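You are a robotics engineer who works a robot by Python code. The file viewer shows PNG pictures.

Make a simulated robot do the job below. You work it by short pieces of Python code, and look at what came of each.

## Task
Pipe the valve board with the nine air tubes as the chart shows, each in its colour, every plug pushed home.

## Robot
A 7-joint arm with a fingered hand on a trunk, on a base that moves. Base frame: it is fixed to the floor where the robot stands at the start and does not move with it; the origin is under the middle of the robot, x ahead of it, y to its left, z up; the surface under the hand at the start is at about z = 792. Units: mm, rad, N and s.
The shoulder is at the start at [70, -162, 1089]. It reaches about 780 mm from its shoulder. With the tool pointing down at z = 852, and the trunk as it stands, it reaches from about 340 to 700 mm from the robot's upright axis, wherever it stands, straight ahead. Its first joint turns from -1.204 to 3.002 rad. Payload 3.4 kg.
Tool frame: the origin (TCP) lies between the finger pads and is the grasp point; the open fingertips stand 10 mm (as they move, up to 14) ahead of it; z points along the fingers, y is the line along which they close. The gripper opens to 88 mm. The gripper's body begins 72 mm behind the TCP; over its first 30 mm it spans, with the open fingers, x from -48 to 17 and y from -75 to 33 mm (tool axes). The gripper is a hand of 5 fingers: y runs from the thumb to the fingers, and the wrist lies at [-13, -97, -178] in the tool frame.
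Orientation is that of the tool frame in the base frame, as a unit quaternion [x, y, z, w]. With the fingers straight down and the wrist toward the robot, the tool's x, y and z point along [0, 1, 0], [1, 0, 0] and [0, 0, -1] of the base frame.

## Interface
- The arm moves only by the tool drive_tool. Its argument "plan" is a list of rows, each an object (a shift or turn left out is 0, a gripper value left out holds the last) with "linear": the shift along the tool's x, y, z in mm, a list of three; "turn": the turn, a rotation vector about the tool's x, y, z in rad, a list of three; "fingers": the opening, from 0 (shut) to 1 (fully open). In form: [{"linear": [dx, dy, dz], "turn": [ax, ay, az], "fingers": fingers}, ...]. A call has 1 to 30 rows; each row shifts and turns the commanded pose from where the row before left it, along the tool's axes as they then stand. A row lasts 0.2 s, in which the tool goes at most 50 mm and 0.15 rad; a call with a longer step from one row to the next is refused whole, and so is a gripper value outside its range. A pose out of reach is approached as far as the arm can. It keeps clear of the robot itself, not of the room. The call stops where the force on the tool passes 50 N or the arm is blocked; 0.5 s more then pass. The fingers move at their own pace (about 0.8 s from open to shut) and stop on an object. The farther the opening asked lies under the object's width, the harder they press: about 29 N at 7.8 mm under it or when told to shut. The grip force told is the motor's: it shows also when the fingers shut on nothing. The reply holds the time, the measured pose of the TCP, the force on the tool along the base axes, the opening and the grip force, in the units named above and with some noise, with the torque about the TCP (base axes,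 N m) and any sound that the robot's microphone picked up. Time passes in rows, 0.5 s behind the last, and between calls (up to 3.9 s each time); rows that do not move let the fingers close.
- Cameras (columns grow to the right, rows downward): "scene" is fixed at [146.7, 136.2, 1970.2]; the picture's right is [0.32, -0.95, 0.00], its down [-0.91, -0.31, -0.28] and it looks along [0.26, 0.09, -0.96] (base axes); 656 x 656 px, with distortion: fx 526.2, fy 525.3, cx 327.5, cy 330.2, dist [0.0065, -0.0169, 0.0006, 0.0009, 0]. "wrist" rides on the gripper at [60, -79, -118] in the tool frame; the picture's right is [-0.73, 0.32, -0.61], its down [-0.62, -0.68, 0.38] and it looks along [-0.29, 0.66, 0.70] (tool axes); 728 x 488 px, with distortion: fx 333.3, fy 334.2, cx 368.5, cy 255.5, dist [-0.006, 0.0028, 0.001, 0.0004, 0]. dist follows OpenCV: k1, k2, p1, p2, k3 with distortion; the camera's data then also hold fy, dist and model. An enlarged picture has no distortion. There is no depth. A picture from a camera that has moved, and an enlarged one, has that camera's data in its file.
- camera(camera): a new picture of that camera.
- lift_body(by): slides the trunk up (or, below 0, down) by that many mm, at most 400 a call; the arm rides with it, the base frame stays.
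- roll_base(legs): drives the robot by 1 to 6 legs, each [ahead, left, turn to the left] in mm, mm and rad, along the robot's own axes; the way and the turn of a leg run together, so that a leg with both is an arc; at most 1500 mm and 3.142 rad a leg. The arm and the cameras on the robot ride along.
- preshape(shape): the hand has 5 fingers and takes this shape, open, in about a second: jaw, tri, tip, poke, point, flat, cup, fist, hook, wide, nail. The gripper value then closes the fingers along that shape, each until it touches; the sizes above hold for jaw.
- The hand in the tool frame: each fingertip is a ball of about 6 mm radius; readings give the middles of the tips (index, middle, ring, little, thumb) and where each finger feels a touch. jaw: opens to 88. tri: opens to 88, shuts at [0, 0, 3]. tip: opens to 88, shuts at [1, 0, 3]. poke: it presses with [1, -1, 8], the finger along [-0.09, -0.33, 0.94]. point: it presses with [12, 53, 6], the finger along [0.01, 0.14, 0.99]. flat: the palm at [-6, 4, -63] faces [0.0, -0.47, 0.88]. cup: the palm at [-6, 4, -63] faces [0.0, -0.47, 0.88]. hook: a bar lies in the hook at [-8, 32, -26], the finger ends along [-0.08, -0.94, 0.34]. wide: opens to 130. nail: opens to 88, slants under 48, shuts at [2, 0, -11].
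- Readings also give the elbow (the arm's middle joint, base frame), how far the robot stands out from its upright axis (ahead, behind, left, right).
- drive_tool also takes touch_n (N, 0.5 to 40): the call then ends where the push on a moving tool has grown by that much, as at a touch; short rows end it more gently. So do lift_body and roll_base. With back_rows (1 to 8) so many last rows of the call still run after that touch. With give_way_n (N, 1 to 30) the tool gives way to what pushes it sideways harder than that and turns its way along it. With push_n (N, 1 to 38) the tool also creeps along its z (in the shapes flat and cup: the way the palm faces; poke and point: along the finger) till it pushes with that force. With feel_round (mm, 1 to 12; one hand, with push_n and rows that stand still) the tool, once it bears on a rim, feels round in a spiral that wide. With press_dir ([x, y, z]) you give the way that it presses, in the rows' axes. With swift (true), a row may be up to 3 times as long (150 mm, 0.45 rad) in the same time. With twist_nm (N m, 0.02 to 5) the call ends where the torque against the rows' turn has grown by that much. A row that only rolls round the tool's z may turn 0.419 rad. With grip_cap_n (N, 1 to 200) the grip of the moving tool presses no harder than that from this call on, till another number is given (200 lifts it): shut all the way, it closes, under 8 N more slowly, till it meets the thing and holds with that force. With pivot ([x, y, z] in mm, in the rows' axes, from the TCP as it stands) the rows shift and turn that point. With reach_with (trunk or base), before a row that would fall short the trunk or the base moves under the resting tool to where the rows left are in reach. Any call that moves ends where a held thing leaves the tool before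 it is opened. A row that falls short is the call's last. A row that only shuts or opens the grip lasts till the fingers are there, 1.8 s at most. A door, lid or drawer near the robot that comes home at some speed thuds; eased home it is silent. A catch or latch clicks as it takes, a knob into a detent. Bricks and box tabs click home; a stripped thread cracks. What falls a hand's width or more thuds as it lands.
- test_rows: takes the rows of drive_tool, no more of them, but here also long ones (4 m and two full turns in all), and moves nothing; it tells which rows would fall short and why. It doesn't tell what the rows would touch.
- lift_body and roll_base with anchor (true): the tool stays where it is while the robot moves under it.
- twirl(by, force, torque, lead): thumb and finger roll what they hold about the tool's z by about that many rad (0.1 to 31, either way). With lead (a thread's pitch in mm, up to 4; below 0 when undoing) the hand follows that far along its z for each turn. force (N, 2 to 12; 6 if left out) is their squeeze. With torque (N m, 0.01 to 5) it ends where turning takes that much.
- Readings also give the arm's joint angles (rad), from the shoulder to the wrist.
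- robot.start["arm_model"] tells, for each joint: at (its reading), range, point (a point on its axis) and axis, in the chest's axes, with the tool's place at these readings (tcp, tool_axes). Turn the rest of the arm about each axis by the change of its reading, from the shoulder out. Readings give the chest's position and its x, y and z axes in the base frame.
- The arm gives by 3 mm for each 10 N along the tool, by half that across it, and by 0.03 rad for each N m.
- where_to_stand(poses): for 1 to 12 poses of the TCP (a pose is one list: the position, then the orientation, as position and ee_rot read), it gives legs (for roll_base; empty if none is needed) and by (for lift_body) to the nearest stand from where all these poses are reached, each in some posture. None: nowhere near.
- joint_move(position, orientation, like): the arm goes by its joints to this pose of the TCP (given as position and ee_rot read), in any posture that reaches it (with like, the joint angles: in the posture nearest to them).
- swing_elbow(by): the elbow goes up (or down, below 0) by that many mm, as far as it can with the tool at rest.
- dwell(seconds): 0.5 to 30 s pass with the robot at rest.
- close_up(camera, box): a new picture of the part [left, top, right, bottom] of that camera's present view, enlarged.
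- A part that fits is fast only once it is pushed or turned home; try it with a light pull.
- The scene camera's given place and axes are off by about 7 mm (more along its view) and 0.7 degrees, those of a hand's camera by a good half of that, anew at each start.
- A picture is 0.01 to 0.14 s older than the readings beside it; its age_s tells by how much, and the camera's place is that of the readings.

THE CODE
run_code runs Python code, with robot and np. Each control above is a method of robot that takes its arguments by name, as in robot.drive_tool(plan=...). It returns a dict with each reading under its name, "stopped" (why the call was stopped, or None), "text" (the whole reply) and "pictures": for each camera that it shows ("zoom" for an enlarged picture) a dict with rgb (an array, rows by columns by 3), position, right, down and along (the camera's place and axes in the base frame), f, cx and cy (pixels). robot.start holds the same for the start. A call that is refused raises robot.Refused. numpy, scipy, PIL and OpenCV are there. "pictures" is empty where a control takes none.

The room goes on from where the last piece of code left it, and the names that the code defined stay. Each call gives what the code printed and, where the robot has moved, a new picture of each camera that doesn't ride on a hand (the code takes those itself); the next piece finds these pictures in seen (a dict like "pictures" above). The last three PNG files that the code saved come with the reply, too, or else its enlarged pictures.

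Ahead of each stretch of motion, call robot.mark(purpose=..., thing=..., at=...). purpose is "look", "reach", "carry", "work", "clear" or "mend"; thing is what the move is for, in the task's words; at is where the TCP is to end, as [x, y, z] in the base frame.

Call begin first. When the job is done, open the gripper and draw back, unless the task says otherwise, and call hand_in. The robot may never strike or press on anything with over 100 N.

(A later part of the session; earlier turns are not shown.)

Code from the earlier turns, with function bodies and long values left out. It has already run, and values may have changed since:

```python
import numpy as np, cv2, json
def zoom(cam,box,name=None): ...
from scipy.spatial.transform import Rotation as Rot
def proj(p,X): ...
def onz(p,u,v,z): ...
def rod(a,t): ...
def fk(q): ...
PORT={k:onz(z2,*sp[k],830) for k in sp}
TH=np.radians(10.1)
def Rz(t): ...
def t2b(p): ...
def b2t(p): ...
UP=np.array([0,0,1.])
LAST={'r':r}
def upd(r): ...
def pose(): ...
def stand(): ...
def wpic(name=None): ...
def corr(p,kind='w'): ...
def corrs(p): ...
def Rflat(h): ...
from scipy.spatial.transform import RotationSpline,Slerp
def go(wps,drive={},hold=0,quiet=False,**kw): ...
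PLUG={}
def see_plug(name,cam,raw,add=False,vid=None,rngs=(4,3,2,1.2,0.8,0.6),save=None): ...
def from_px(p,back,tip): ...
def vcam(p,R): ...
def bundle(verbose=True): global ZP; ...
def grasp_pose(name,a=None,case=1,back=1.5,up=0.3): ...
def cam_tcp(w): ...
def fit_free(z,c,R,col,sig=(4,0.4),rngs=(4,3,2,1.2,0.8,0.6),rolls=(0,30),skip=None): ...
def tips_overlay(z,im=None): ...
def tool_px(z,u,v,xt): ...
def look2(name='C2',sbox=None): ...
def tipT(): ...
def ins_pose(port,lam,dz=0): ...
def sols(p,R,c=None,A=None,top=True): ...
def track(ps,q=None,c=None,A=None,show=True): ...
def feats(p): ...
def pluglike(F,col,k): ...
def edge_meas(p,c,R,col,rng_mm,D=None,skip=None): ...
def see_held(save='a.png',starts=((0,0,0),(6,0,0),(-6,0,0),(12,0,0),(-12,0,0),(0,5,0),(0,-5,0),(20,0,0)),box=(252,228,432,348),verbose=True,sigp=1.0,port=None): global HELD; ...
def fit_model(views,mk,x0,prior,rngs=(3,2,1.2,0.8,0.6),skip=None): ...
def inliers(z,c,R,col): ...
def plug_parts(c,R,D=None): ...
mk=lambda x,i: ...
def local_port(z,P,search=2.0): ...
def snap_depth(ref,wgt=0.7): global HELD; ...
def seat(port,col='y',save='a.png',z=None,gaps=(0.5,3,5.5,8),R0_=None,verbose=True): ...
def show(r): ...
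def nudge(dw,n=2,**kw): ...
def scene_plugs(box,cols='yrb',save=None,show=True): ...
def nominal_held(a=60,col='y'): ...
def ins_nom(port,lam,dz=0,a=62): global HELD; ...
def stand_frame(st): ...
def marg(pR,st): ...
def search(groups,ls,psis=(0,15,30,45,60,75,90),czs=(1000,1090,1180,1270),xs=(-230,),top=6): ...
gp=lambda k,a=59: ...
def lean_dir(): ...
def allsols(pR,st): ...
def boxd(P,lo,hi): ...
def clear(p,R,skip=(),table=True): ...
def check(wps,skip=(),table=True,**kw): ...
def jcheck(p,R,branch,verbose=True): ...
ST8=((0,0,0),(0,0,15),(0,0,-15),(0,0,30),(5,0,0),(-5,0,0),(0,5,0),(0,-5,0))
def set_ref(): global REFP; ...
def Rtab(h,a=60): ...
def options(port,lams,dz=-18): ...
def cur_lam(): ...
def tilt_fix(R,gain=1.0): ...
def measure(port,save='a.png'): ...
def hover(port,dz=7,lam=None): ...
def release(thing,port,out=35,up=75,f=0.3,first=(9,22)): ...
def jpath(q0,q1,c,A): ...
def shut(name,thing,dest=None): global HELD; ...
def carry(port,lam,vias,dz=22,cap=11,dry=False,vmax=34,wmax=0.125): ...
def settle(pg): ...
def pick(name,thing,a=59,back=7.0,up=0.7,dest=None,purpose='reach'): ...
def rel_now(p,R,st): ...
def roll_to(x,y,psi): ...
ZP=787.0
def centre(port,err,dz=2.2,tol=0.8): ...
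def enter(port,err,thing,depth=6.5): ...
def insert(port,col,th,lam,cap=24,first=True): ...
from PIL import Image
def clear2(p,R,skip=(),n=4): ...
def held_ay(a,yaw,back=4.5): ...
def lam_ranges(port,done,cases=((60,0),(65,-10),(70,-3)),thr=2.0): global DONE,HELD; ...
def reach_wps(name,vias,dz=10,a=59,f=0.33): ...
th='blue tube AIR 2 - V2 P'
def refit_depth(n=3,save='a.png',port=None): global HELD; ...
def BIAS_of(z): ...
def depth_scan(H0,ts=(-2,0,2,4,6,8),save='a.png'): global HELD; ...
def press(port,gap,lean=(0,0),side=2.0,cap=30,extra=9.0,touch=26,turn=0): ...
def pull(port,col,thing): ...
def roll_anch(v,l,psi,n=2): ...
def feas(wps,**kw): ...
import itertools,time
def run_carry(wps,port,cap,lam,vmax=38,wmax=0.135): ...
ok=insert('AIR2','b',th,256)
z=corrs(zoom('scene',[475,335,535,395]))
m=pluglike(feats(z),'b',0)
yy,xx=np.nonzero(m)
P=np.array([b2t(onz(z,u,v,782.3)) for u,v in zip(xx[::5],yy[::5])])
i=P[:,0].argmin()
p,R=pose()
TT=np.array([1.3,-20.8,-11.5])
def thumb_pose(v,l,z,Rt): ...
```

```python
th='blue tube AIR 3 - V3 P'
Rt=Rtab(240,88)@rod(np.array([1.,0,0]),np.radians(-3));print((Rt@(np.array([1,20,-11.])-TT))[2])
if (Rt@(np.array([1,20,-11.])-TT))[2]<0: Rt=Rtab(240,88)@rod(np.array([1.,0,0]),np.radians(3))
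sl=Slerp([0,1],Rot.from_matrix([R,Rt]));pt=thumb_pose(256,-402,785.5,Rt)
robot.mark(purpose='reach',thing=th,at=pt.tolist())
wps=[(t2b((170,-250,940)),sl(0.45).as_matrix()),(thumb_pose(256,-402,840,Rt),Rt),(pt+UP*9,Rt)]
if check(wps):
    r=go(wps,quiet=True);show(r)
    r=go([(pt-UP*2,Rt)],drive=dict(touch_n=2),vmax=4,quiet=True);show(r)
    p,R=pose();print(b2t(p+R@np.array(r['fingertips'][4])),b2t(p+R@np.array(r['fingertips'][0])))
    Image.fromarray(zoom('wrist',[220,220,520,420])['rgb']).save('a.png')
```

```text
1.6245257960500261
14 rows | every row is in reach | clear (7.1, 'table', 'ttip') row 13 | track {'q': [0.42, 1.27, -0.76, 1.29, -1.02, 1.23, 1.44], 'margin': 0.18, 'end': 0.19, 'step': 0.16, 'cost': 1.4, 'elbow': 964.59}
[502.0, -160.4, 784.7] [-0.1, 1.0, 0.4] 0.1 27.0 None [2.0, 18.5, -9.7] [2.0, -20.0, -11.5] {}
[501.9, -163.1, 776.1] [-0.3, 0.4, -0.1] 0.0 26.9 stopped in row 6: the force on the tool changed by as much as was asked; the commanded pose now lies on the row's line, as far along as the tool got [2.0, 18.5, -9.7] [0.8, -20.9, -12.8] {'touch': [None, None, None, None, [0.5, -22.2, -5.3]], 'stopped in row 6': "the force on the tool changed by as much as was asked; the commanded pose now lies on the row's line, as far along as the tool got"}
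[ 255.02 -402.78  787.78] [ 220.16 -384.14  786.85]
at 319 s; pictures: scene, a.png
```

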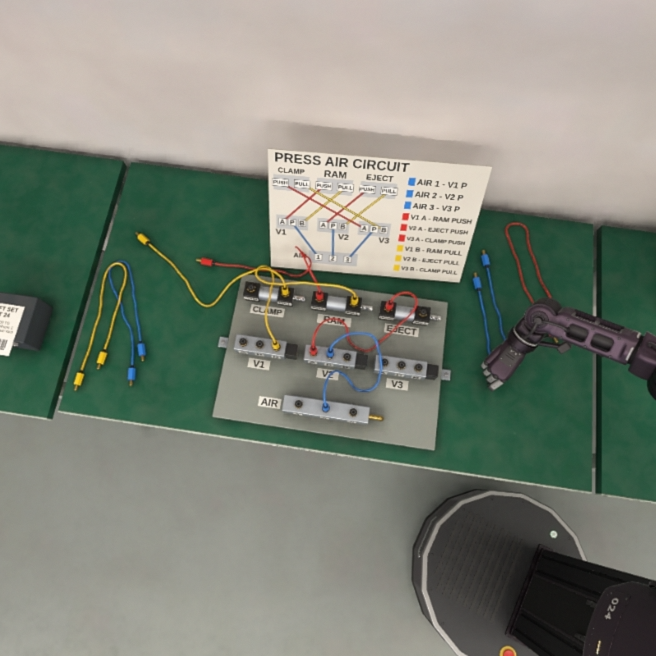

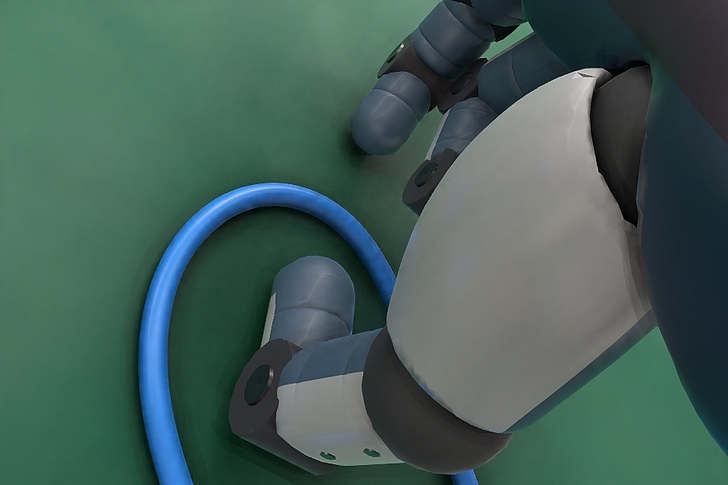

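```python
p,R=pose();d=t2b((-152,-24,0))-t2b((0,0,0))
robot.mark(purpose='work',thing=th,at=(p+d).tolist())
r=go([(p+d,R)],drive=dict(push_n=1.5),vmax=14,quiet=True);show(r)
Image.fromarray(zoom('wrist',[220,220,520,420])['rgb']).save('a.png')
S=scene_plugs([440,230,620,410],save='b.png')
```

```text
[357.5, -212.4, 776.4] [0.0, 0.4, 1.7] 0.0 25.9 None [2.0, 18.5, -9.7] [1.5, -20.3, -10.8] {'touch': [None, None, None, None, [-0.6, -19.0, -4.8]]}
0 r table [ 422.96 -518.08] hdg 209 (91, 0.09, 0.39) 164
1 r table [ 360.82 -507.84] hdg 216 (117, 0.12, 0.65) 186
2 b table [ 388.22 -376.7 ] hdg 12 (94, 0.16, 0.44) 87
3 b table [ 321.59 -360.36] hdg 11 (91, 0.14, 0.41) 78
at 322 s; pictures: scene, a.png, b.png
```

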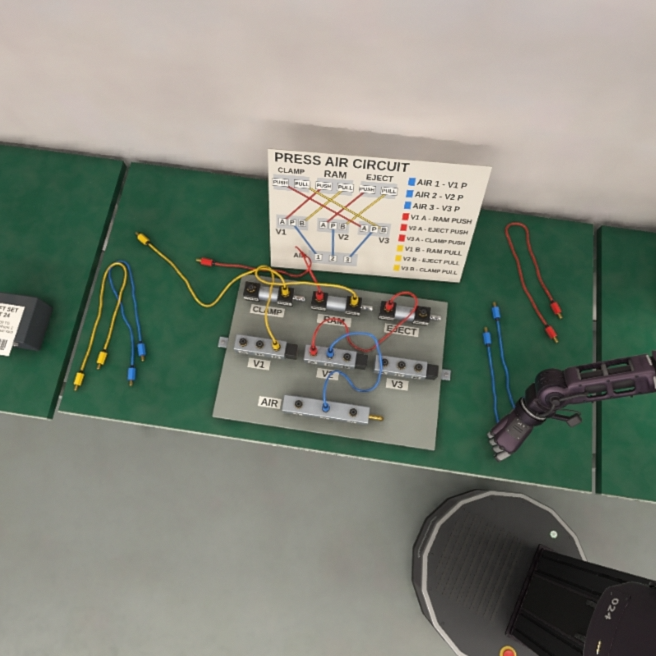

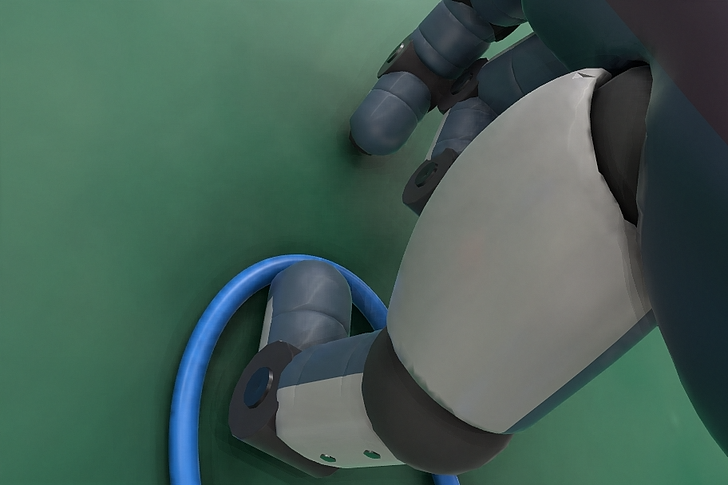

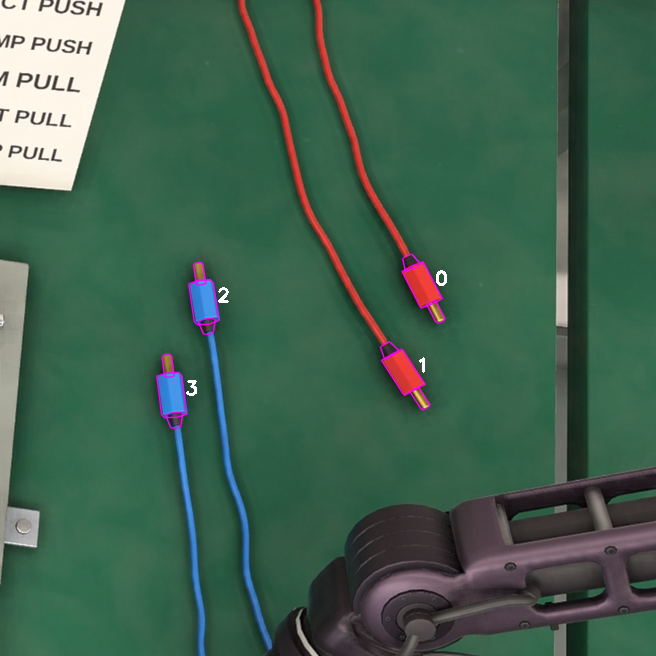

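```python
for k,i in (('r1b',0),('r1a',1),('b1b',2),('b1a',3)): PLUG[k]=S[i]
p,R=pose()
for a in (78,82,86,90):
    pg,Rp=grasp_pose('r1a',a=a,back=7,up=0.7);sl=Slerp([0,1],Rot.from_matrix([R,Rp]))
    print(a,[(s[0],s[1]) for s in allsols((pg,Rp),stand())],end=' ')
    check([(p+UP*25+R@[0,-4,0],R),(t2b((250,-480,850)),sl(0.6).as_matrix()),(pg+UP*35,Rp),(pg,Rp)])
```

```text
78 [] 11 rows | would fall short: row 10 (row 10: joint 6 at its end (1 is at the shoulder); short by 9.0 mm and 0.0 rad; the last pose is in reach with the trunk moved by -100.0 mm; with reach_with the robot looks for a place from which the rows are in reach) | clear (0.5, 'table', 'ttip') row 10 | track None
82 [('norm', 0.04), ('flip+', 0.03)] 11 rows | every row is in reach | clear (0.5, 'table', 'ttip') row 10 | track {'q': [0.73, 1.27, -1.39, 0.54, -0.52, 1.41, 1.16], 'margin': 0.01, 'end': 0.01, 'step': 0.28, 'cost': 3.26, 'elbow': 1067.03}
86 [('norm', 0.18), ('flip+', 0.14)] 11 rows | every row is in reach | clear (0.4, 'table', 'ttip') row 10 | track {'q': [0.2, 1.25, -0.42, 0.71, -0.98, 1.4, 1.28], 'margin': 0.01, 'end': 0.01, 'step': 0.42, 'cost': 5.22, 'elbow': 1050.09}
90 [('norm', 0.29), ('flip+', 0.22)] 11 rows | every row is in reach | clear (0.4, 'table', 'ttip') row 10 | track {'q': [0.45, 1.4, -1.11, 0.83, -0.5, 1.18, 1.13], 'margin': 0.24, 'end': 0.24, 'step': 0.31, 'cost': 2.83, 'elbow': 1088.36}
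at 322 s; pictures: scene
```

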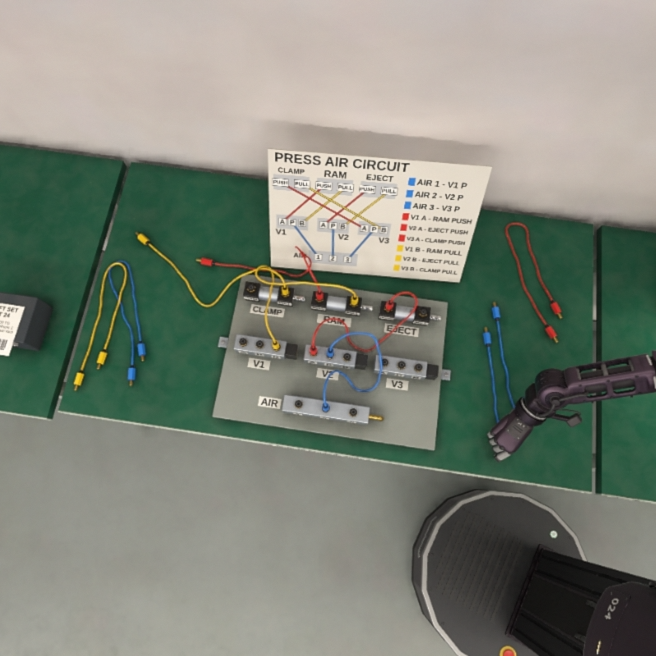

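```python
th='red tube V3 A - CLAMP PUSH'
pg,Rp=grasp_pose('r1a',a=90,back=5,up=0.7);sl=Slerp([0,1],Rot.from_matrix([R,Rp]))
robot.mark(purpose='reach',thing=th,at=pg.tolist())
r=go([(p+UP*25+R@[0,-4,0],R,0.33),(t2b((250,-480,850)),sl(0.6).as_matrix(),0.33),(pg+UP*35,Rp,0.33),(pg+UP*10,Rp,0.33)],quiet=True,hold=1);show(r)
see_plug('r1a','wrist',wpic(),rngs=(3,2,1.2,.8,.6),save='b.png');pg,Rp=grasp_pose('r1a',a=90,back=5,up=0.7)
r=go([(pg,Rp)],drive=dict(touch_n=2.5),vmax=4,quiet=True);show(r);print('off',pose()[0]-pg)
if settle(pg):
    r=upd(robot.drive_tool(plan=[{'fingers':0.0},{'linear':[0,0,0]}],grip_cap_n=6));LAST['f']=0;show(r)
    Image.fromarray(zoom('wrist',[252,228,432,348])['rgb']).save('a.png')
    c,h,col=PLUG['r1a'];p,R=pose();HELD=(R.T@(c-p)+[0,-1.5,0],R.T@Rflat(h),col)
    for P,hh in (((225,-505),205),((215,-510),200),((235,-505),210)):
        PLUG['tmp']=(t2b((*P,ZP)),np.radians(hh)+TH,'r');print(P,hh,[(s[0],s[1]) for s in allsols(gp('tmp',59),stand())])
```

```text
[648.3, -254.0, 785.8] [0.5, -0.6, -0.7] 0.0 28.3 None [2.2, 20.4, -9.5] [0.9, -20.8, -11.1] {}
r1a wrist [ 645.7  -257.01  787.  ] -134.0 d [ 1.06 -1.39] 0.1 (97, 0.02, 0.0)
[651.6, -249.8, 777.1] [-0.2, 0.3, 0.6] 0.1 28.3 None [2.2, 20.4, -9.5] [0.9, -20.8, -11.1] {}
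off [1.52 2.26 0.7 ]
[650.4, -253.4, 776.4] [-0.3, 0.2, 0.8] 0.0 28.3 None [2.2, 20.4, -9.5] [0.9, -20.8, -11.1] {}
[650.3, -251.2, 776.8] [-0.1, -0.2, 1.4] 0.0 28.3 None [1.7, 19.7, -9.9] [0.9, -20.8, -11.1] {}
[651.1, -251.8, 775.4] [0.3, 0.1, 0.3] 0.1 28.3 None [1.7, 19.7, -9.9] [0.9, -20.8, -11.1] {'touch': [[2.9, 18.0, -4.6], None, None, None, None]}
[650.2, -251.5, 775.1] [-0.3, 0.0, 1.3] 6.1 10.6 None [2.9, 5.4, -10.0] [1.3, -16.5, -11.3] {'mean force': [-0.15, 0.14, 0.71], 'touch': [[4.6, 4.8, -10.1], None, None, None, [1.8, -13.3, -11.5]]}
(225, -505) 205 [('norm', 0.32), ('flip+', 0.24)]
(215, -510) 200 [('norm', 0.4), ('flip+', 0.32)]
(235, -505) 210 [('norm', 0.23), ('flip+', 0.19)]
at 329 s; pictures: scene, b.png, a.png
```

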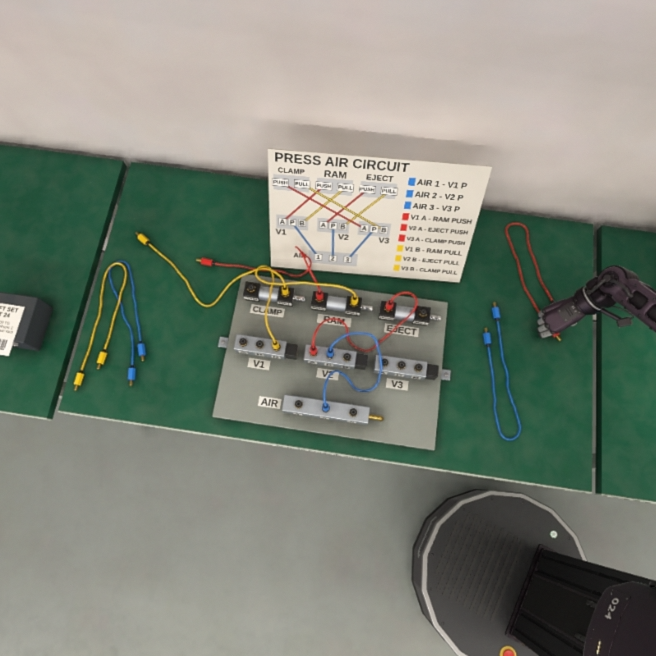

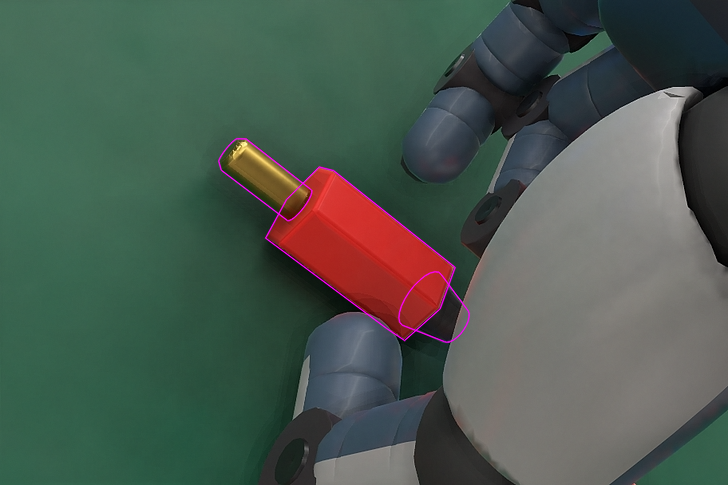

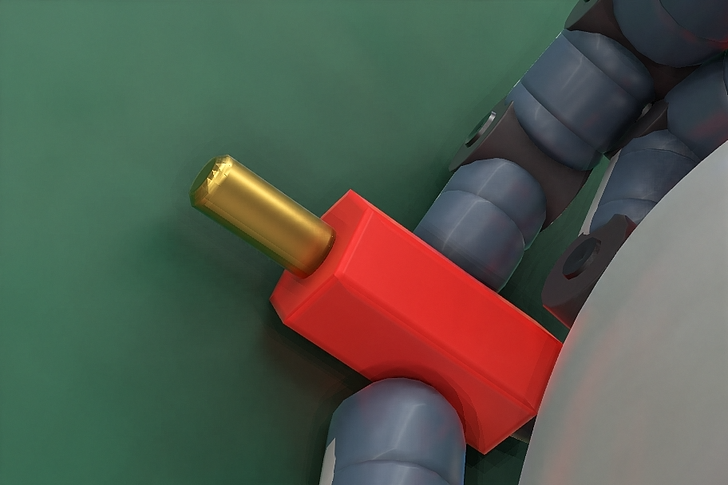

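```python
p,R=pose();PIV=np.array([2.3,-3.5,-11.0]);z0=(p+R@PIV)[2];print(z0,b2t(p+R@PIV))
def pinch_pose(v,l,z,Rt): return t2b((v,l,z))-Rt@PIV,Rt
wps=[pinch_pose(330,-508,z0+3,Rtab(211,90)),pinch_pose(275,-507,z0+3,Rtab(205,80)),pinch_pose(225,-506,z0+2.0,Rtab(200,59))]
robot.mark(purpose='carry',thing=th,at=wps[-1][0].tolist())
if check(wps,vmax=18,wmax=0.09):
    r=go(wps,vmax=18,wmax=0.09,quiet=True,drive=dict(grip_cap_n=4));show(r)
    p,R=pose();print(b2t(p+R@PIV))
    HELD=(*held_ay(66,0,5)[:2],'r');z=see_held('a.png',starts=ST8,sigp=2.5);set_ref();print('centre z',(p+R@HELD[0])[2])
```

```text
786.0917379895014 [ 367.19 -508.96  786.09]
12 rows | every row is in reach | clear (-0.5, 'table', 'ttip') row 0 | track {'q': [-0.58, 1.34, 0.0, 1.35, -0.73, 1.14, 1.9], 'margin': 0.25, 'end': 0.27, 'step': 0.36, 'cost': 2.3, 'elbow': 1076.29}
[503.7, -277.3, 777.2] [-1.1, 0.6, 1.3] 4.1 9.3 None [2.9, 5.4, -10.0] [2.1, -15.9, -11.7] {'touch': [[2.9, 3.2, -10.8], None, None, None, [1.5, -12.3, -11.4]]}
[ 222.9  -506.44  787.84]
held c [  6.28  -4.67 -13.22] a 68.2 yaw -2.9 hexx [-0.15 -0.96  0.23] tip [31.32 -6.03 -3.21] +- [0.21 0.4  0.46] (84, 0.02, -0.04) [72, 70, 70, 70, 68] | world axis [-0.83 -0.54  0.16]
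pinch on axis [  3.52  -4.52 -14.33] behind centre 3.0
centre z 791.7954324021683
at 332 s; pictures: scene, a.png
```

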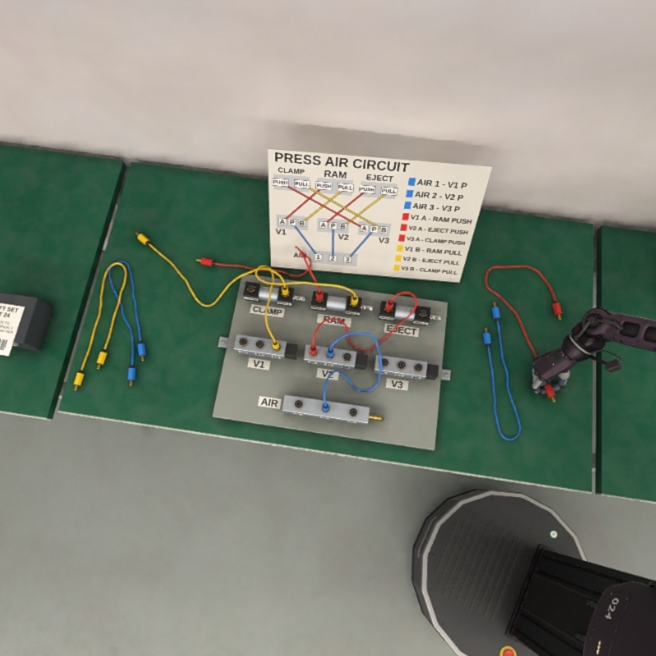

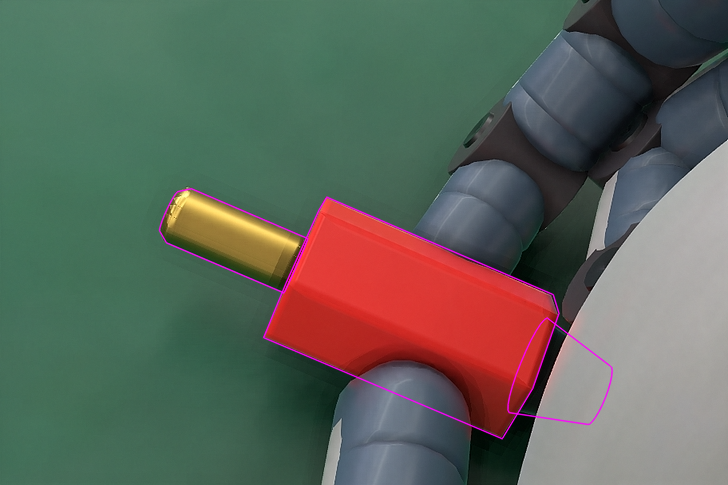

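```python
robot.mark(purpose='carry',thing=th,at=ins_pose('V3A',215,22)[0].tolist())
r=go([(p+UP*8,R)],vmax=4,quiet=True,drive=dict(grip_cap_n=12));show(r)
z=see_held('a.png',starts=ST8,sigp=2.5);set_ref()
options('V3A',(195,205,215,225,265))
```

```text
[503.8, -276.6, 784.8] [0.3, 0.0, 0.1] 11.8 4.6 None [4.4, 5.9, -9.7] [0.3, -14.6, -10.6] {'touch': [[3.9, 1.6, -10.7], None, None, None, [0.5, -10.5, -10.0]]}
held c [  5.93  -5.04 -12.68] a 71.6 yaw -9.3 hexx [-0.27 -0.91  0.33] tip [31.22 -9.42 -4.28] +- [0.48 1.02 1.6 ] (88, 0.02, -0.11) [76, 76, 76, 76, 76] | world axis [-0.75 -0.62  0.21]
pinch on axis [  2.86  -4.51 -13.69] behind centre 3.3
195 cam [ 114. -220.  818.] (2.1, 'V3P', 'tIP') [('norm', 0.28), ('flip-', 0.51)]
205 cam [ 132. -236.  818.] (2.2, 'V3P', 'tIP') [('norm', 0.33), ('flip-', 0.74)]
215 cam [ 152. -249.  818.] (3.3, 'V3P', 'tIP') [('norm', 0.43), ('flip-', 1.0)]
225 cam [ 174. -258.  818.] (5.1, 'V3', 'cam') [('norm', 0.72), ('flip-', 1.0)]
265 cam [ 268. -253.  818.] (6.8, 'board', 'cam') [('norm', 0.35), ('flip-', 0.31), ('flip+', 0.16)]
at 334 s; pictures: scene, a.png
```

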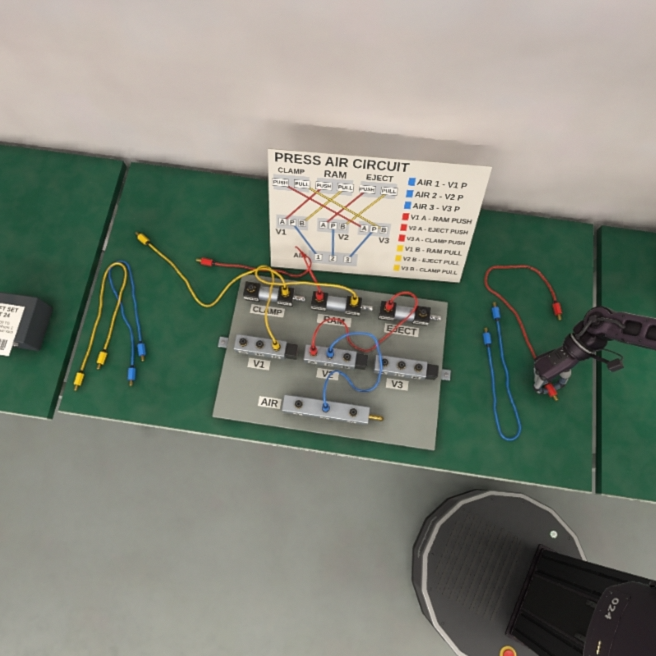

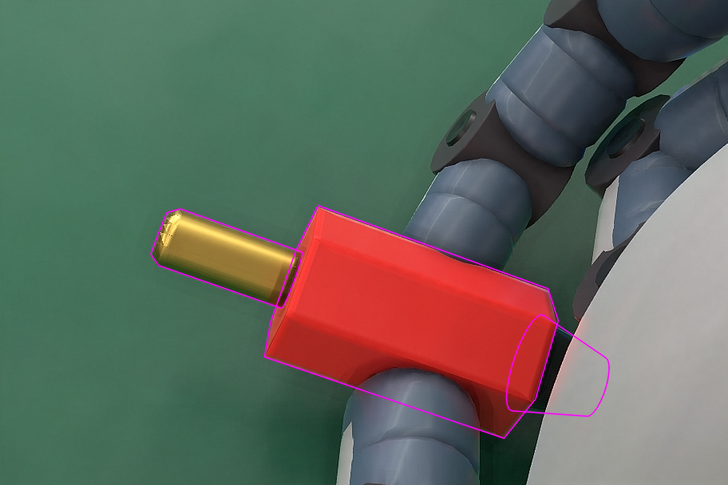

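```python
p,R=pose();robot.mark(purpose='mend',thing=th,at=(p-UP*8).tolist())
r=go([(p-UP*8,R)],vmax=4,quiet=True,drive=dict(grip_cap_n=4,touch_n=2));show(r)
r=upd(robot.drive_tool(plan=[{'fingers':0.2},{'fingers':0.33,'linear':(R.T@UP*2).tolist()},{'linear':[0,0,0]}]));LAST['f']=0.33;show(r)
p,R=pose();c=p+R@HELD[0];c[2]=ZP;d=R@HELD[1][:,2];PLUG['r1a']=(c,np.arctan2(d[1],d[0]),'r')
w=wpic();see_plug('r1a','wrist',w,save='a.png');pg,Rp=grasp_pose('r1a',a=59,back=7,up=0.7);print(pg-p,np.degrees(Rot.from_matrix(Rp@R.T).as_rotvec()))
```

```text
[503.6, -275.9, 778.0] [-0.3, -1.2, 1.2] 3.6 5.2 stopped in row 5: the force on the tool changed by as much as was asked; the commanded pose now lies on the row's line, as far along as the tool got [3.3, 6.0, -10.3] [2.5, -14.9, -10.4] {'touch': [[2.9, 2.6, -10.2], None, None, None, [1.2, -10.7, -9.7]], 'stopped in row 5': "the force on the tool changed by as much as was asked; the commanded pose now lies on the row's line, as far along as the tool got"}
[504.8, -276.6, 777.8] [-0.8, 0.9, 1.1] 0.0 28.0 None [1.7, 20.0, -10.3] [1.9, -21.0, -10.8] {'touch': [None, [-9.5, 0.6, -20.0], None, None, None]}
r1a wrist [ 506.13 -279.26  787.  ] -149.0 d [-2.41  0.92] -8.7 (93, 0.03, 0.03)
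[ 3.36 -1.09 -0.61] [0.25 0.21 0.83]
at 337 s; pictures: scene, a.png
```

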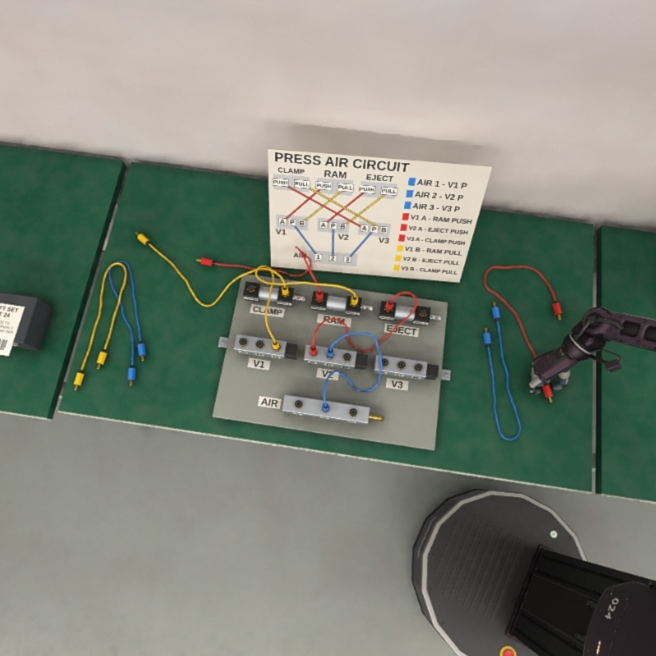

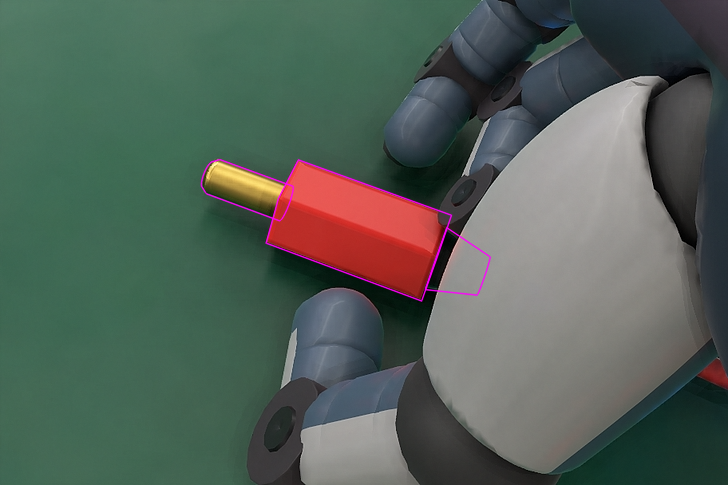

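```python
r=go([(pg+UP*0.8,Rp)],vmax=3,n=2,quiet=True,hold=1);show(r);print('off',pose()[0]-pg)
ok=shut('r1a',th,ins_nom('V3A',215,22)[0])
```

```text
[508.0, -276.7, 778.2] [0.3, 0.6, 0.9] 0.0 28.3 None [1.7, 20.0, -10.3] [1.9, -21.0, -10.8] {'touch': [None, [-11.1, 1.5, -20.0], None, None, None]}
off [-0.16  0.99  1.01]
[508.1, -276.7, 778.2] [0.0, -0.7, 0.3] 5.0 9.2 None [2.0, 8.4, -9.8] [2.1, -14.6, -10.5] {'mean force': [0.19, 0.06, 0.4], 'touch': [[3.2, 5.1, -10.1], None, None, None, [1.4, -10.7, -8.7]]}
[508.7, -278.3, 792.0] [-0.5, 0.3, -0.7] 8.7 7.0 None [4.3, 8.4, -10.1] [2.2, -13.9, -11.4] {'touch': [[4.2, 4.2, -8.2], None, None, None, [3.2, -10.7, -7.4]]}
held c [  7.46  -4.42 -10.14] a 64.7 yaw -3.8 hexx [-0.11 -0.99  0.09] tip [31.82 -6.19  1.37] +- [0.2  0.21 0.51] (92, 0.03, -0.38) [83, 82, 82, 81, 76] | world axis [-0.82 -0.56  0.09]
pinch on axis [  2.78  -4.08 -12.35] behind centre 5.2
deeper than the tips by 0.9
at 342 s; pictures: scene, a.png
```

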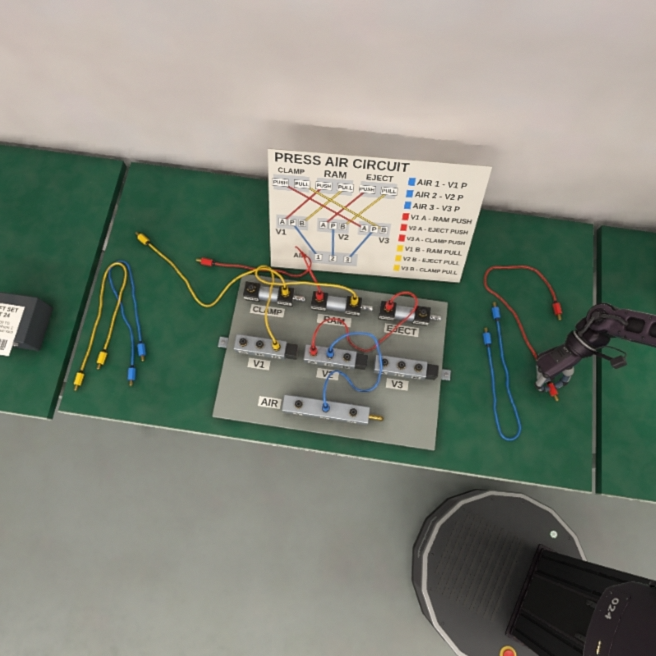

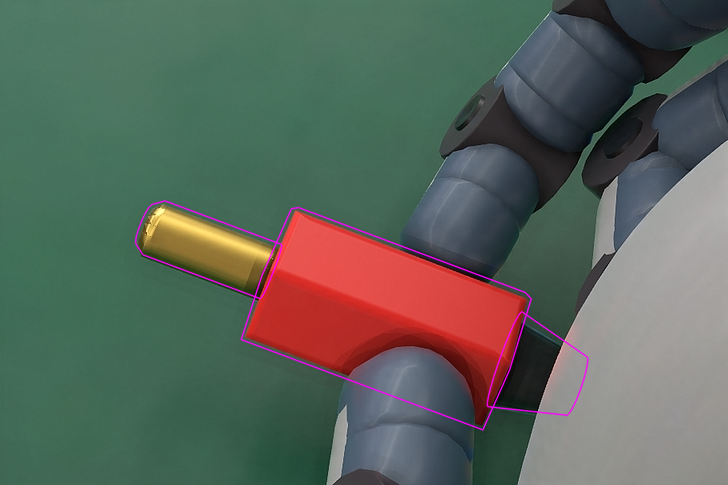

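```python
set_ref()
for P,hh in (((415,-505),285),((385,-455),300),((372,-445),305),((358,-470),324)):
    PLUG['tmp']=(t2b((*P,ZP)),np.radians(hh)+TH,'r');print(P,hh,clear(*gp('tmp'),table=False),[(s[0],s[1]) for s in allsols(gp('tmp',59),stand())])
    res=search([[gp('tmp')],[ins_nom('CLAMP_PUSH',l,-14,68) for l in (205,213,222,270)]],ls=range(-500,201,100),psis=(15,30,45,60,75,90),czs=(1020,1090,1150),top=2)
print('b1')
res=search([[gp('b1a')],[gp('b1b')],[ins_nom('V3P',l,-14,68) for l in (215,240,270)],[ins_nom('AIR3',l,-14,68) for l in (180,210,240,270)]],ls=range(-500,201,100),psis=(0,15,30,45,60,75,90),czs=(1020,1090,1150,1250),top=6)
```

```text
pinch on axis [  2.78  -4.08 -12.35] behind centre 5.2
(415, -505) 285 (46.2, 'chart', 'wrist') []
(-1, (-230, -500, 15, 1020), [(0, {})])
(-1, (-230, -500, 15, 1090), [(0, {})])
(385, -455) 300 (29.2, 'chart', 'wrist') []
(0.52, (-230, -200, 75, 1020), [(0, {'flip': 0.4, 'norm': 0.52}), (2, {'flip': 0.79, 'norm': 0.79})])
(0.51, (-230, -100, 60, 1020), [(0, {'flip': 0.4, 'norm': 0.51}), (2, {'flip': 0.67, 'norm': 0.67})])
(372, -445) 305 (46.0, 'chart', 'wrist') []
(0.68, (-230, -200, 75, 1020), [(0, {'flip': 0.51, 'norm': 0.68}), (2, {'flip': 0.79, 'norm': 0.79})])
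(0.63, (-230, -200, 90, 1090), [(0, {'flip': 0.08, 'norm': 0.63}), (2, {'flip': 0.8, 'norm': 0.8})])
(358, -470) 324 (80.8, 'cyl', 'wrist') []
(0.82, (-230, -300, 90, 1020), [(0, {'flip': 0.67, 'norm': 0.82}), (2, {'flip': 0.97, 'norm': 0.97})])
(0.81, (-230, -200, 75, 1150), [(0, {'flip': 0.4, 'norm': 0.81}), (2, {'flip': 1.02, 'norm': 1.02})])
b1
(0.51, (-230, 0, 30, 1250), [(0, {'flip': 0.6}), (0, {'flip': 0.6, 'norm': 0.11}), (0, {'flip': 0.4, 'norm': 0.51}), (2, {'flip': 0.27, 'norm': 0.67})])
(0.5, (-230, 0, 15, 1250), [(0, {'flip': 0.58, 'norm': 0.11}), (0, {'flip': 0.5, 'norm': 0.33}), (0, {'flip': 0.36, 'norm': 0.65}), (2, {'flip': 0.19, 'norm': 0.72})])
(0.47, (-230, -500, 90, 1090), [(0, {'flip': 0.47, 'norm': 0.47}), (0, {'flip': 0.65, 'norm': 0.65}), (2, {'flip': 0.37, 'norm': 0.52}), (3, {'flip': 0.55, 'norm': 0.55})])
(0.47, (-230, -500, 90, 1150), [(0, {'flip': 0.47, 'norm': 0.47}), (0, {'flip': 0.62, 'norm': 0.62}), (1, {'flip': 0.59, 'norm': 0.59}), (3, {'flip': 0.51, 'norm': 0.69})])
(0.46, (-230, -100, 30, 1250), [(0, {'flip': 0.46, 'norm': 0.2}), (0, {'flip': 0.57, 'norm': 0.31}), (0, {'flip': 0.65, 'norm': 0.78}), (2, {'flip': 0.43, 'norm': 0.58})])
(0.45, (-230, -500, 90, 1250), [(0, {'flip': 0.45, 'norm': 0.45}), (0, {'flip': 0.61, 'norm': 0.61}), (1, {'flip': 0.61, 'norm': 0.66}), (3, {'flip': 0.66, 'norm': 0.87})])
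at 342 s; pictures: none, as the robot has not moved
```

```python
def find_carry(port,lams,V0,S0,jit=(15,15,12),sj=0.12,yj=10,tmax=60,need=3,dz=22,vms=(34,38),seed=0):
    p,R=pose();rng=np.random.default_rng(seed);U=rng.uniform;t0=time.time();out=[];k=0;bad={}
    while time.time()-t0<tmax and len(out)<need:
        s=min(1,k/4);k+=1;lam=lams[0] if k==1 else rng.choice(lams);p1,R1=ins_pose(port,lam,dz);p2,_=ins_pose(port,lam,-18);s2=Slerp([0,1],Rot.from_matrix([R,R1]))
        V=[np.array(v)+s*U(-1,1,3)*jit for v in V0];Sh=np.maximum.accumulate(np.clip(np.array(S0)+s*U(-1,1,len(S0))*sj,0,1));Y=s*U(-1,1,len(S0))*yj
        wps=[(t2b(v),Rz(np.radians(y))@s2(f).as_matrix()) for v,f,y in zip(V,Sh,Y)]+[(p1,R1)]
        ok,n,t=feas(wps+[(p2,R1)],vmax=38,wmax=0.135)
        if ok and all(feas(wps,vmax=v,wmax=0.135)[0] for v in vms):
            out.append((lam,wps));print(lam,np.round(V).tolist(),Sh.round(2),Y.round(),n)
            if k==1:break
        elif not ok: kk=t[t.find(':',20):][:22];bad[kk]=bad.get(kk,0)+1
    print(bad);return out
C=find_carry('V3A',(218,214,222),[(190,-490,870),(125,-330,960),(90,-130,990)],(0.06,0.45,0.9))
if C: ok=run_carry(C[0][1],'V3A',11.5,C[0][0])
```

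```text
222 [[201.0, -476.0, 881.0], [114.0, -316.0, 969.0], [100.0, -131.0, 984.0]] [0.13 0.55 0.84] [ 1. -1.  9.] 19
222 [[197.0, -487.0, 859.0], [132.0, -345.0, 966.0], [90.0, -117.0, 980.0]] [0.14 0.35 0.86] [-1.  9.  1.] 20
218 [[183.0, -498.0, 879.0], [117.0, -341.0, 955.0], [93.0, -128.0, 997.0]] [0.07 0.4  0.88] [6. 3. 9.] 20
{': joint 1, 2 at its en': 4}
(42.1, 'V3', 'cam') True 19
[438.3, 107.4, 890.1] [0.5, -0.7, -0.8] 11.8 6.0 None [4.3, 6.7, -10.2] [3.6, -13.7, -10.4] {'touch': [[4.1, 3.9, -6.5], None, None, None, [3.9, -10.1, -7.9]]}
[0.459, 0.764, -0.482, 1.613, -2.707, 0.485, 2.354] elbow [ 160.11 -553.22  955.3 ]
held c [ 7.72 -2.82 -7.36] a 77.2 yaw 8.7 hexx [ 0.14 -0.99  0.05] tip [33.75  1.27 -1.46] +- [0.42 0.97 1.46] (90, 0.03, -0.04) [60, 59, 55, 54, 48] | world axis [-0.31 -0.03 -0.95] tip-port [-6.44  2.91 20.95]
pinch on axis [ 2.06 -3.71 -8.65] behind centre 5.9
214 cam [ 164. -262.  833.] (13.1, 'V3P', 'tIP') [('norm', 0.21), ('flip-', 0.9)]
222 cam [ 183. -267.  833.] (1.4, 'V3', 'cam') [('norm', 0.42), ('flip-', 0.97), ('flip+', 0.97)]
230 cam [ 203. -270.  833.] (-1.3, 'V3', 'cam') [('norm', 0.7), ('flip-', 1.02), ('flip+', 1.02)]
at 348 s; pictures: scene, a.png, b.png
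```

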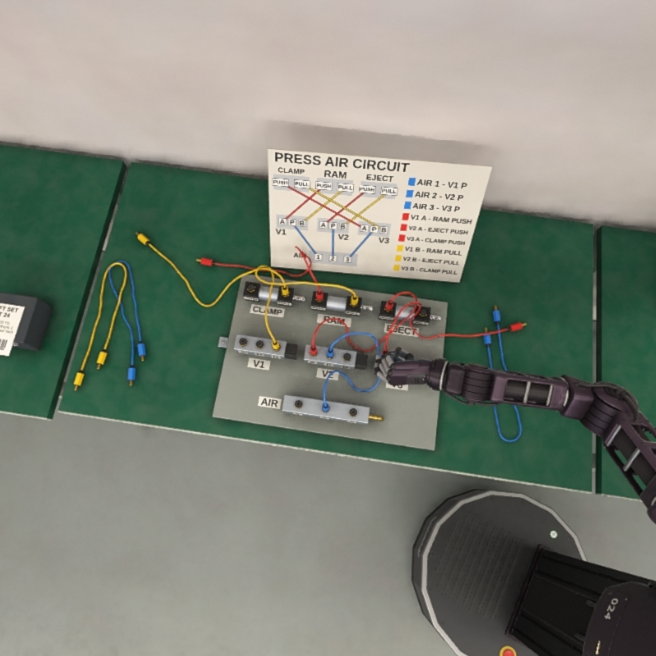

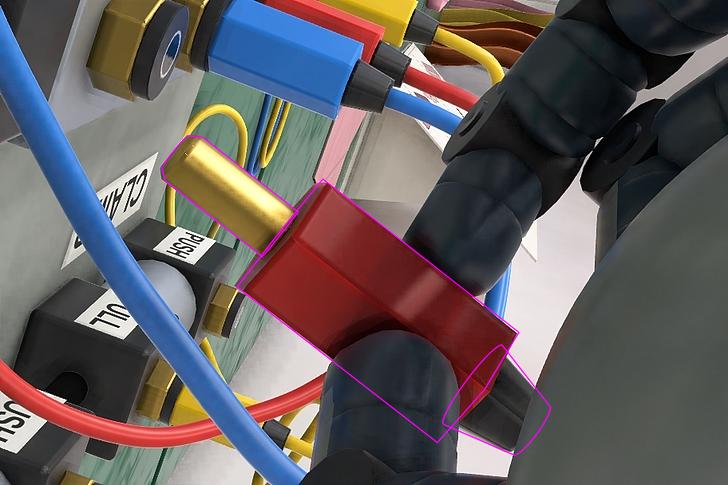

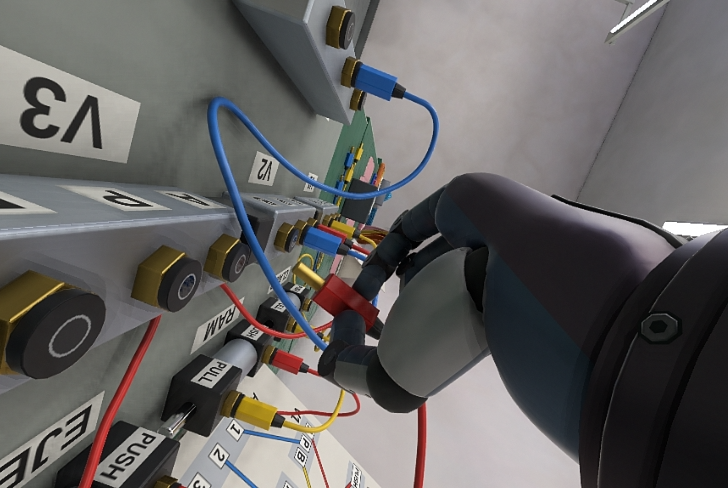

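```python
zs=corrs(zoom('scene',[360,335,410,385]));im=zs['rgb'].copy()
a=np.linspace(0,2*np.pi,40);P=PORT['V3A']
for rr in(3.9,8):cv2.polylines(im,[(proj(zs,P+rr*np.c_[np.cos(a),np.sin(a),0*a])*8).astype(np.int32)],True,(0,255,255),1,cv2.LINE_AA,3)
Image.fromarray(im).save('a.png')
zw=corr(zoom('wrist',[190,180,400,380]));im=zw['rgb'].copy()
for rr in(3.9,8):cv2.polylines(im,[(proj(zw,P+rr*np.c_[np.cos(a),np.sin(a),0*a])*8).astype(np.int32)],True,(0,255,255),1,cv2.LINE_AA,3)
Image.fromarray(im).save('b.png');print(b2t(P),b2t(zw['position']))
```

```text
[ 214.48 -126.12  838.11] [ 172.56 -260.91  885.14]
at 348 s; pictures: a.png, b.png
```

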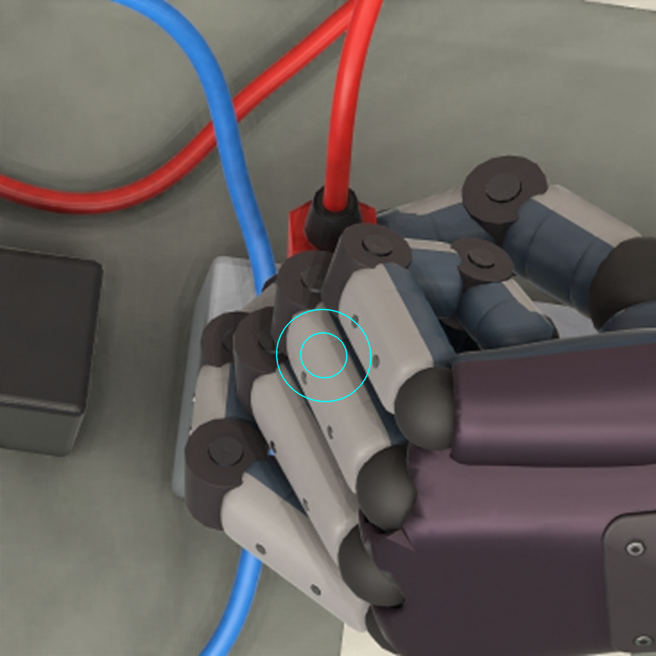

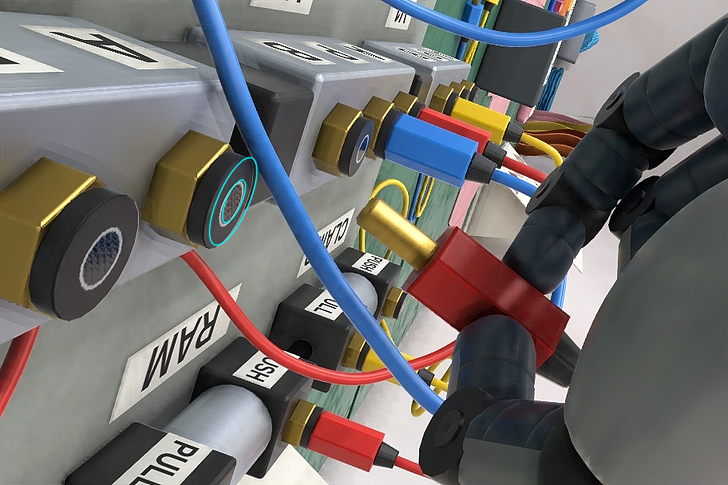

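```python
def insert(port,col,th,lam,cap=24,first=True,turn=0):
    err=hover(port,7,lam) if first else measure(port)
    err=centre(port,err)
    if np.linalg.norm(err[:2])>1.3: print('NOT CENTRED');return False
    dep=enter(port,err,th)
    g,c,R=seat(port,col,save='b.png',gaps=(5,7,9,12,14))
    if not(dep>2.8 and 4.5<g<11.5 and np.degrees(np.linalg.norm(R[:2,2]))<8): print('NOT IN');return False
    r=press(port,g,0.85*np.degrees(-R[:2,2]),side=1.2,cap=cap,extra=10,turn=turn)
    if 'snap' in str(r.get('heard')): return pull(port,col,th)
    g,c,R=seat(port,col);print('NO SNAP');return False
ok=insert('V3A','r',th,213,turn=4);print(ok)
```

```text
held c [ 6.69 -2.4  -6.08] a 79.1 yaw 5.7 hexx [ 0.1  -0.99 -0.01] tip [33.07  0.26 -1.  ] +- [0.43 0.68 0.99] (79, 0.05, 0.01) [55, 55, 53, 53, 53] | world axis [ 0.02 -0.06 -1.  ] tip-port [ 2.09 -0.01  6.7 ]
depth snap -1.8 ring [ 0.11 -0.01  0.29] 6.6 tip error [ 1.76 -1.07  6.3 ]
held c [ 6.68 -2.43 -6.06] a 81.6 yaw 3.9 hexx [ 0.07 -1.   -0.02] tip [33.32 -0.61 -2.11] +- [0.32 0.73 1.07] (82, 0.06, 0.01) [55, 55, 55, 55, 55] | world axis [ 0.   -0.08 -1.  ] tip-port [-0.42  1.23  3.95]
depth snap -2.1 ring [ 0.05 -0.05  0.71] 5.6 tip error [-0.72  0.03  3.06]
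[435.6, 102.9, 864.8] [-0.5, 0.7, 0.9] 10.3 6.5 stopped in row 5: the force on the tool changed by as much as was asked; the commanded pose now lies on the row's line, as far along as the tool got [3.2, 7.1, -10.0] [1.9, -13.3, -10.7] {'touch': [[1.6, 3.8, -6.5], None, None, None, [1.7, -10.0, -6.6]], 'stopped in row 5': "the force on the tool changed by as much as was asked; the commanded pose now lies on the row's line, as far along as the tool got"}
depth about 5.5 drift [-0.2 -1. ]
gap 10.9 lean of top (deg) [-1.96  7.19] shift [0.11 0.22] (73, 0.08, -0.08) [(50, 10.9), (46, 10.7), (45, 12.4), (44, 10.0)]
[436.0, 101.0, 850.9] [-0.4, 4.3, 14.8] 24.0 4.3 None [2.7, 8.1, -10.3] [0.8, -13.3, -10.8] {'touch': [[2.3, 5.3, -5.7], None, None, None, [-1.5, -9.1, -6.2]], 'heard': 'snap'}
[436.2, 102.6, 853.9] [-1.0, -0.1, -5.6] 23.8 4.3 None [2.8, 6.8, -9.5] [1.9, -12.8, -10.8] {'touch': [[3.5, 3.8, -5.8], None, None, None, [0.9, -9.5, -5.9]]}
gap 0.1 lean of top (deg) [1.25 3.25] shift [-0.13  0.02] (50, 0.04, -0.05) [(38, 0.1), (35, 0.0), (29, 0.1), (28, 0.1)]
HOLDS
True
at 356 s; pictures: scene, b.png, a.png
```

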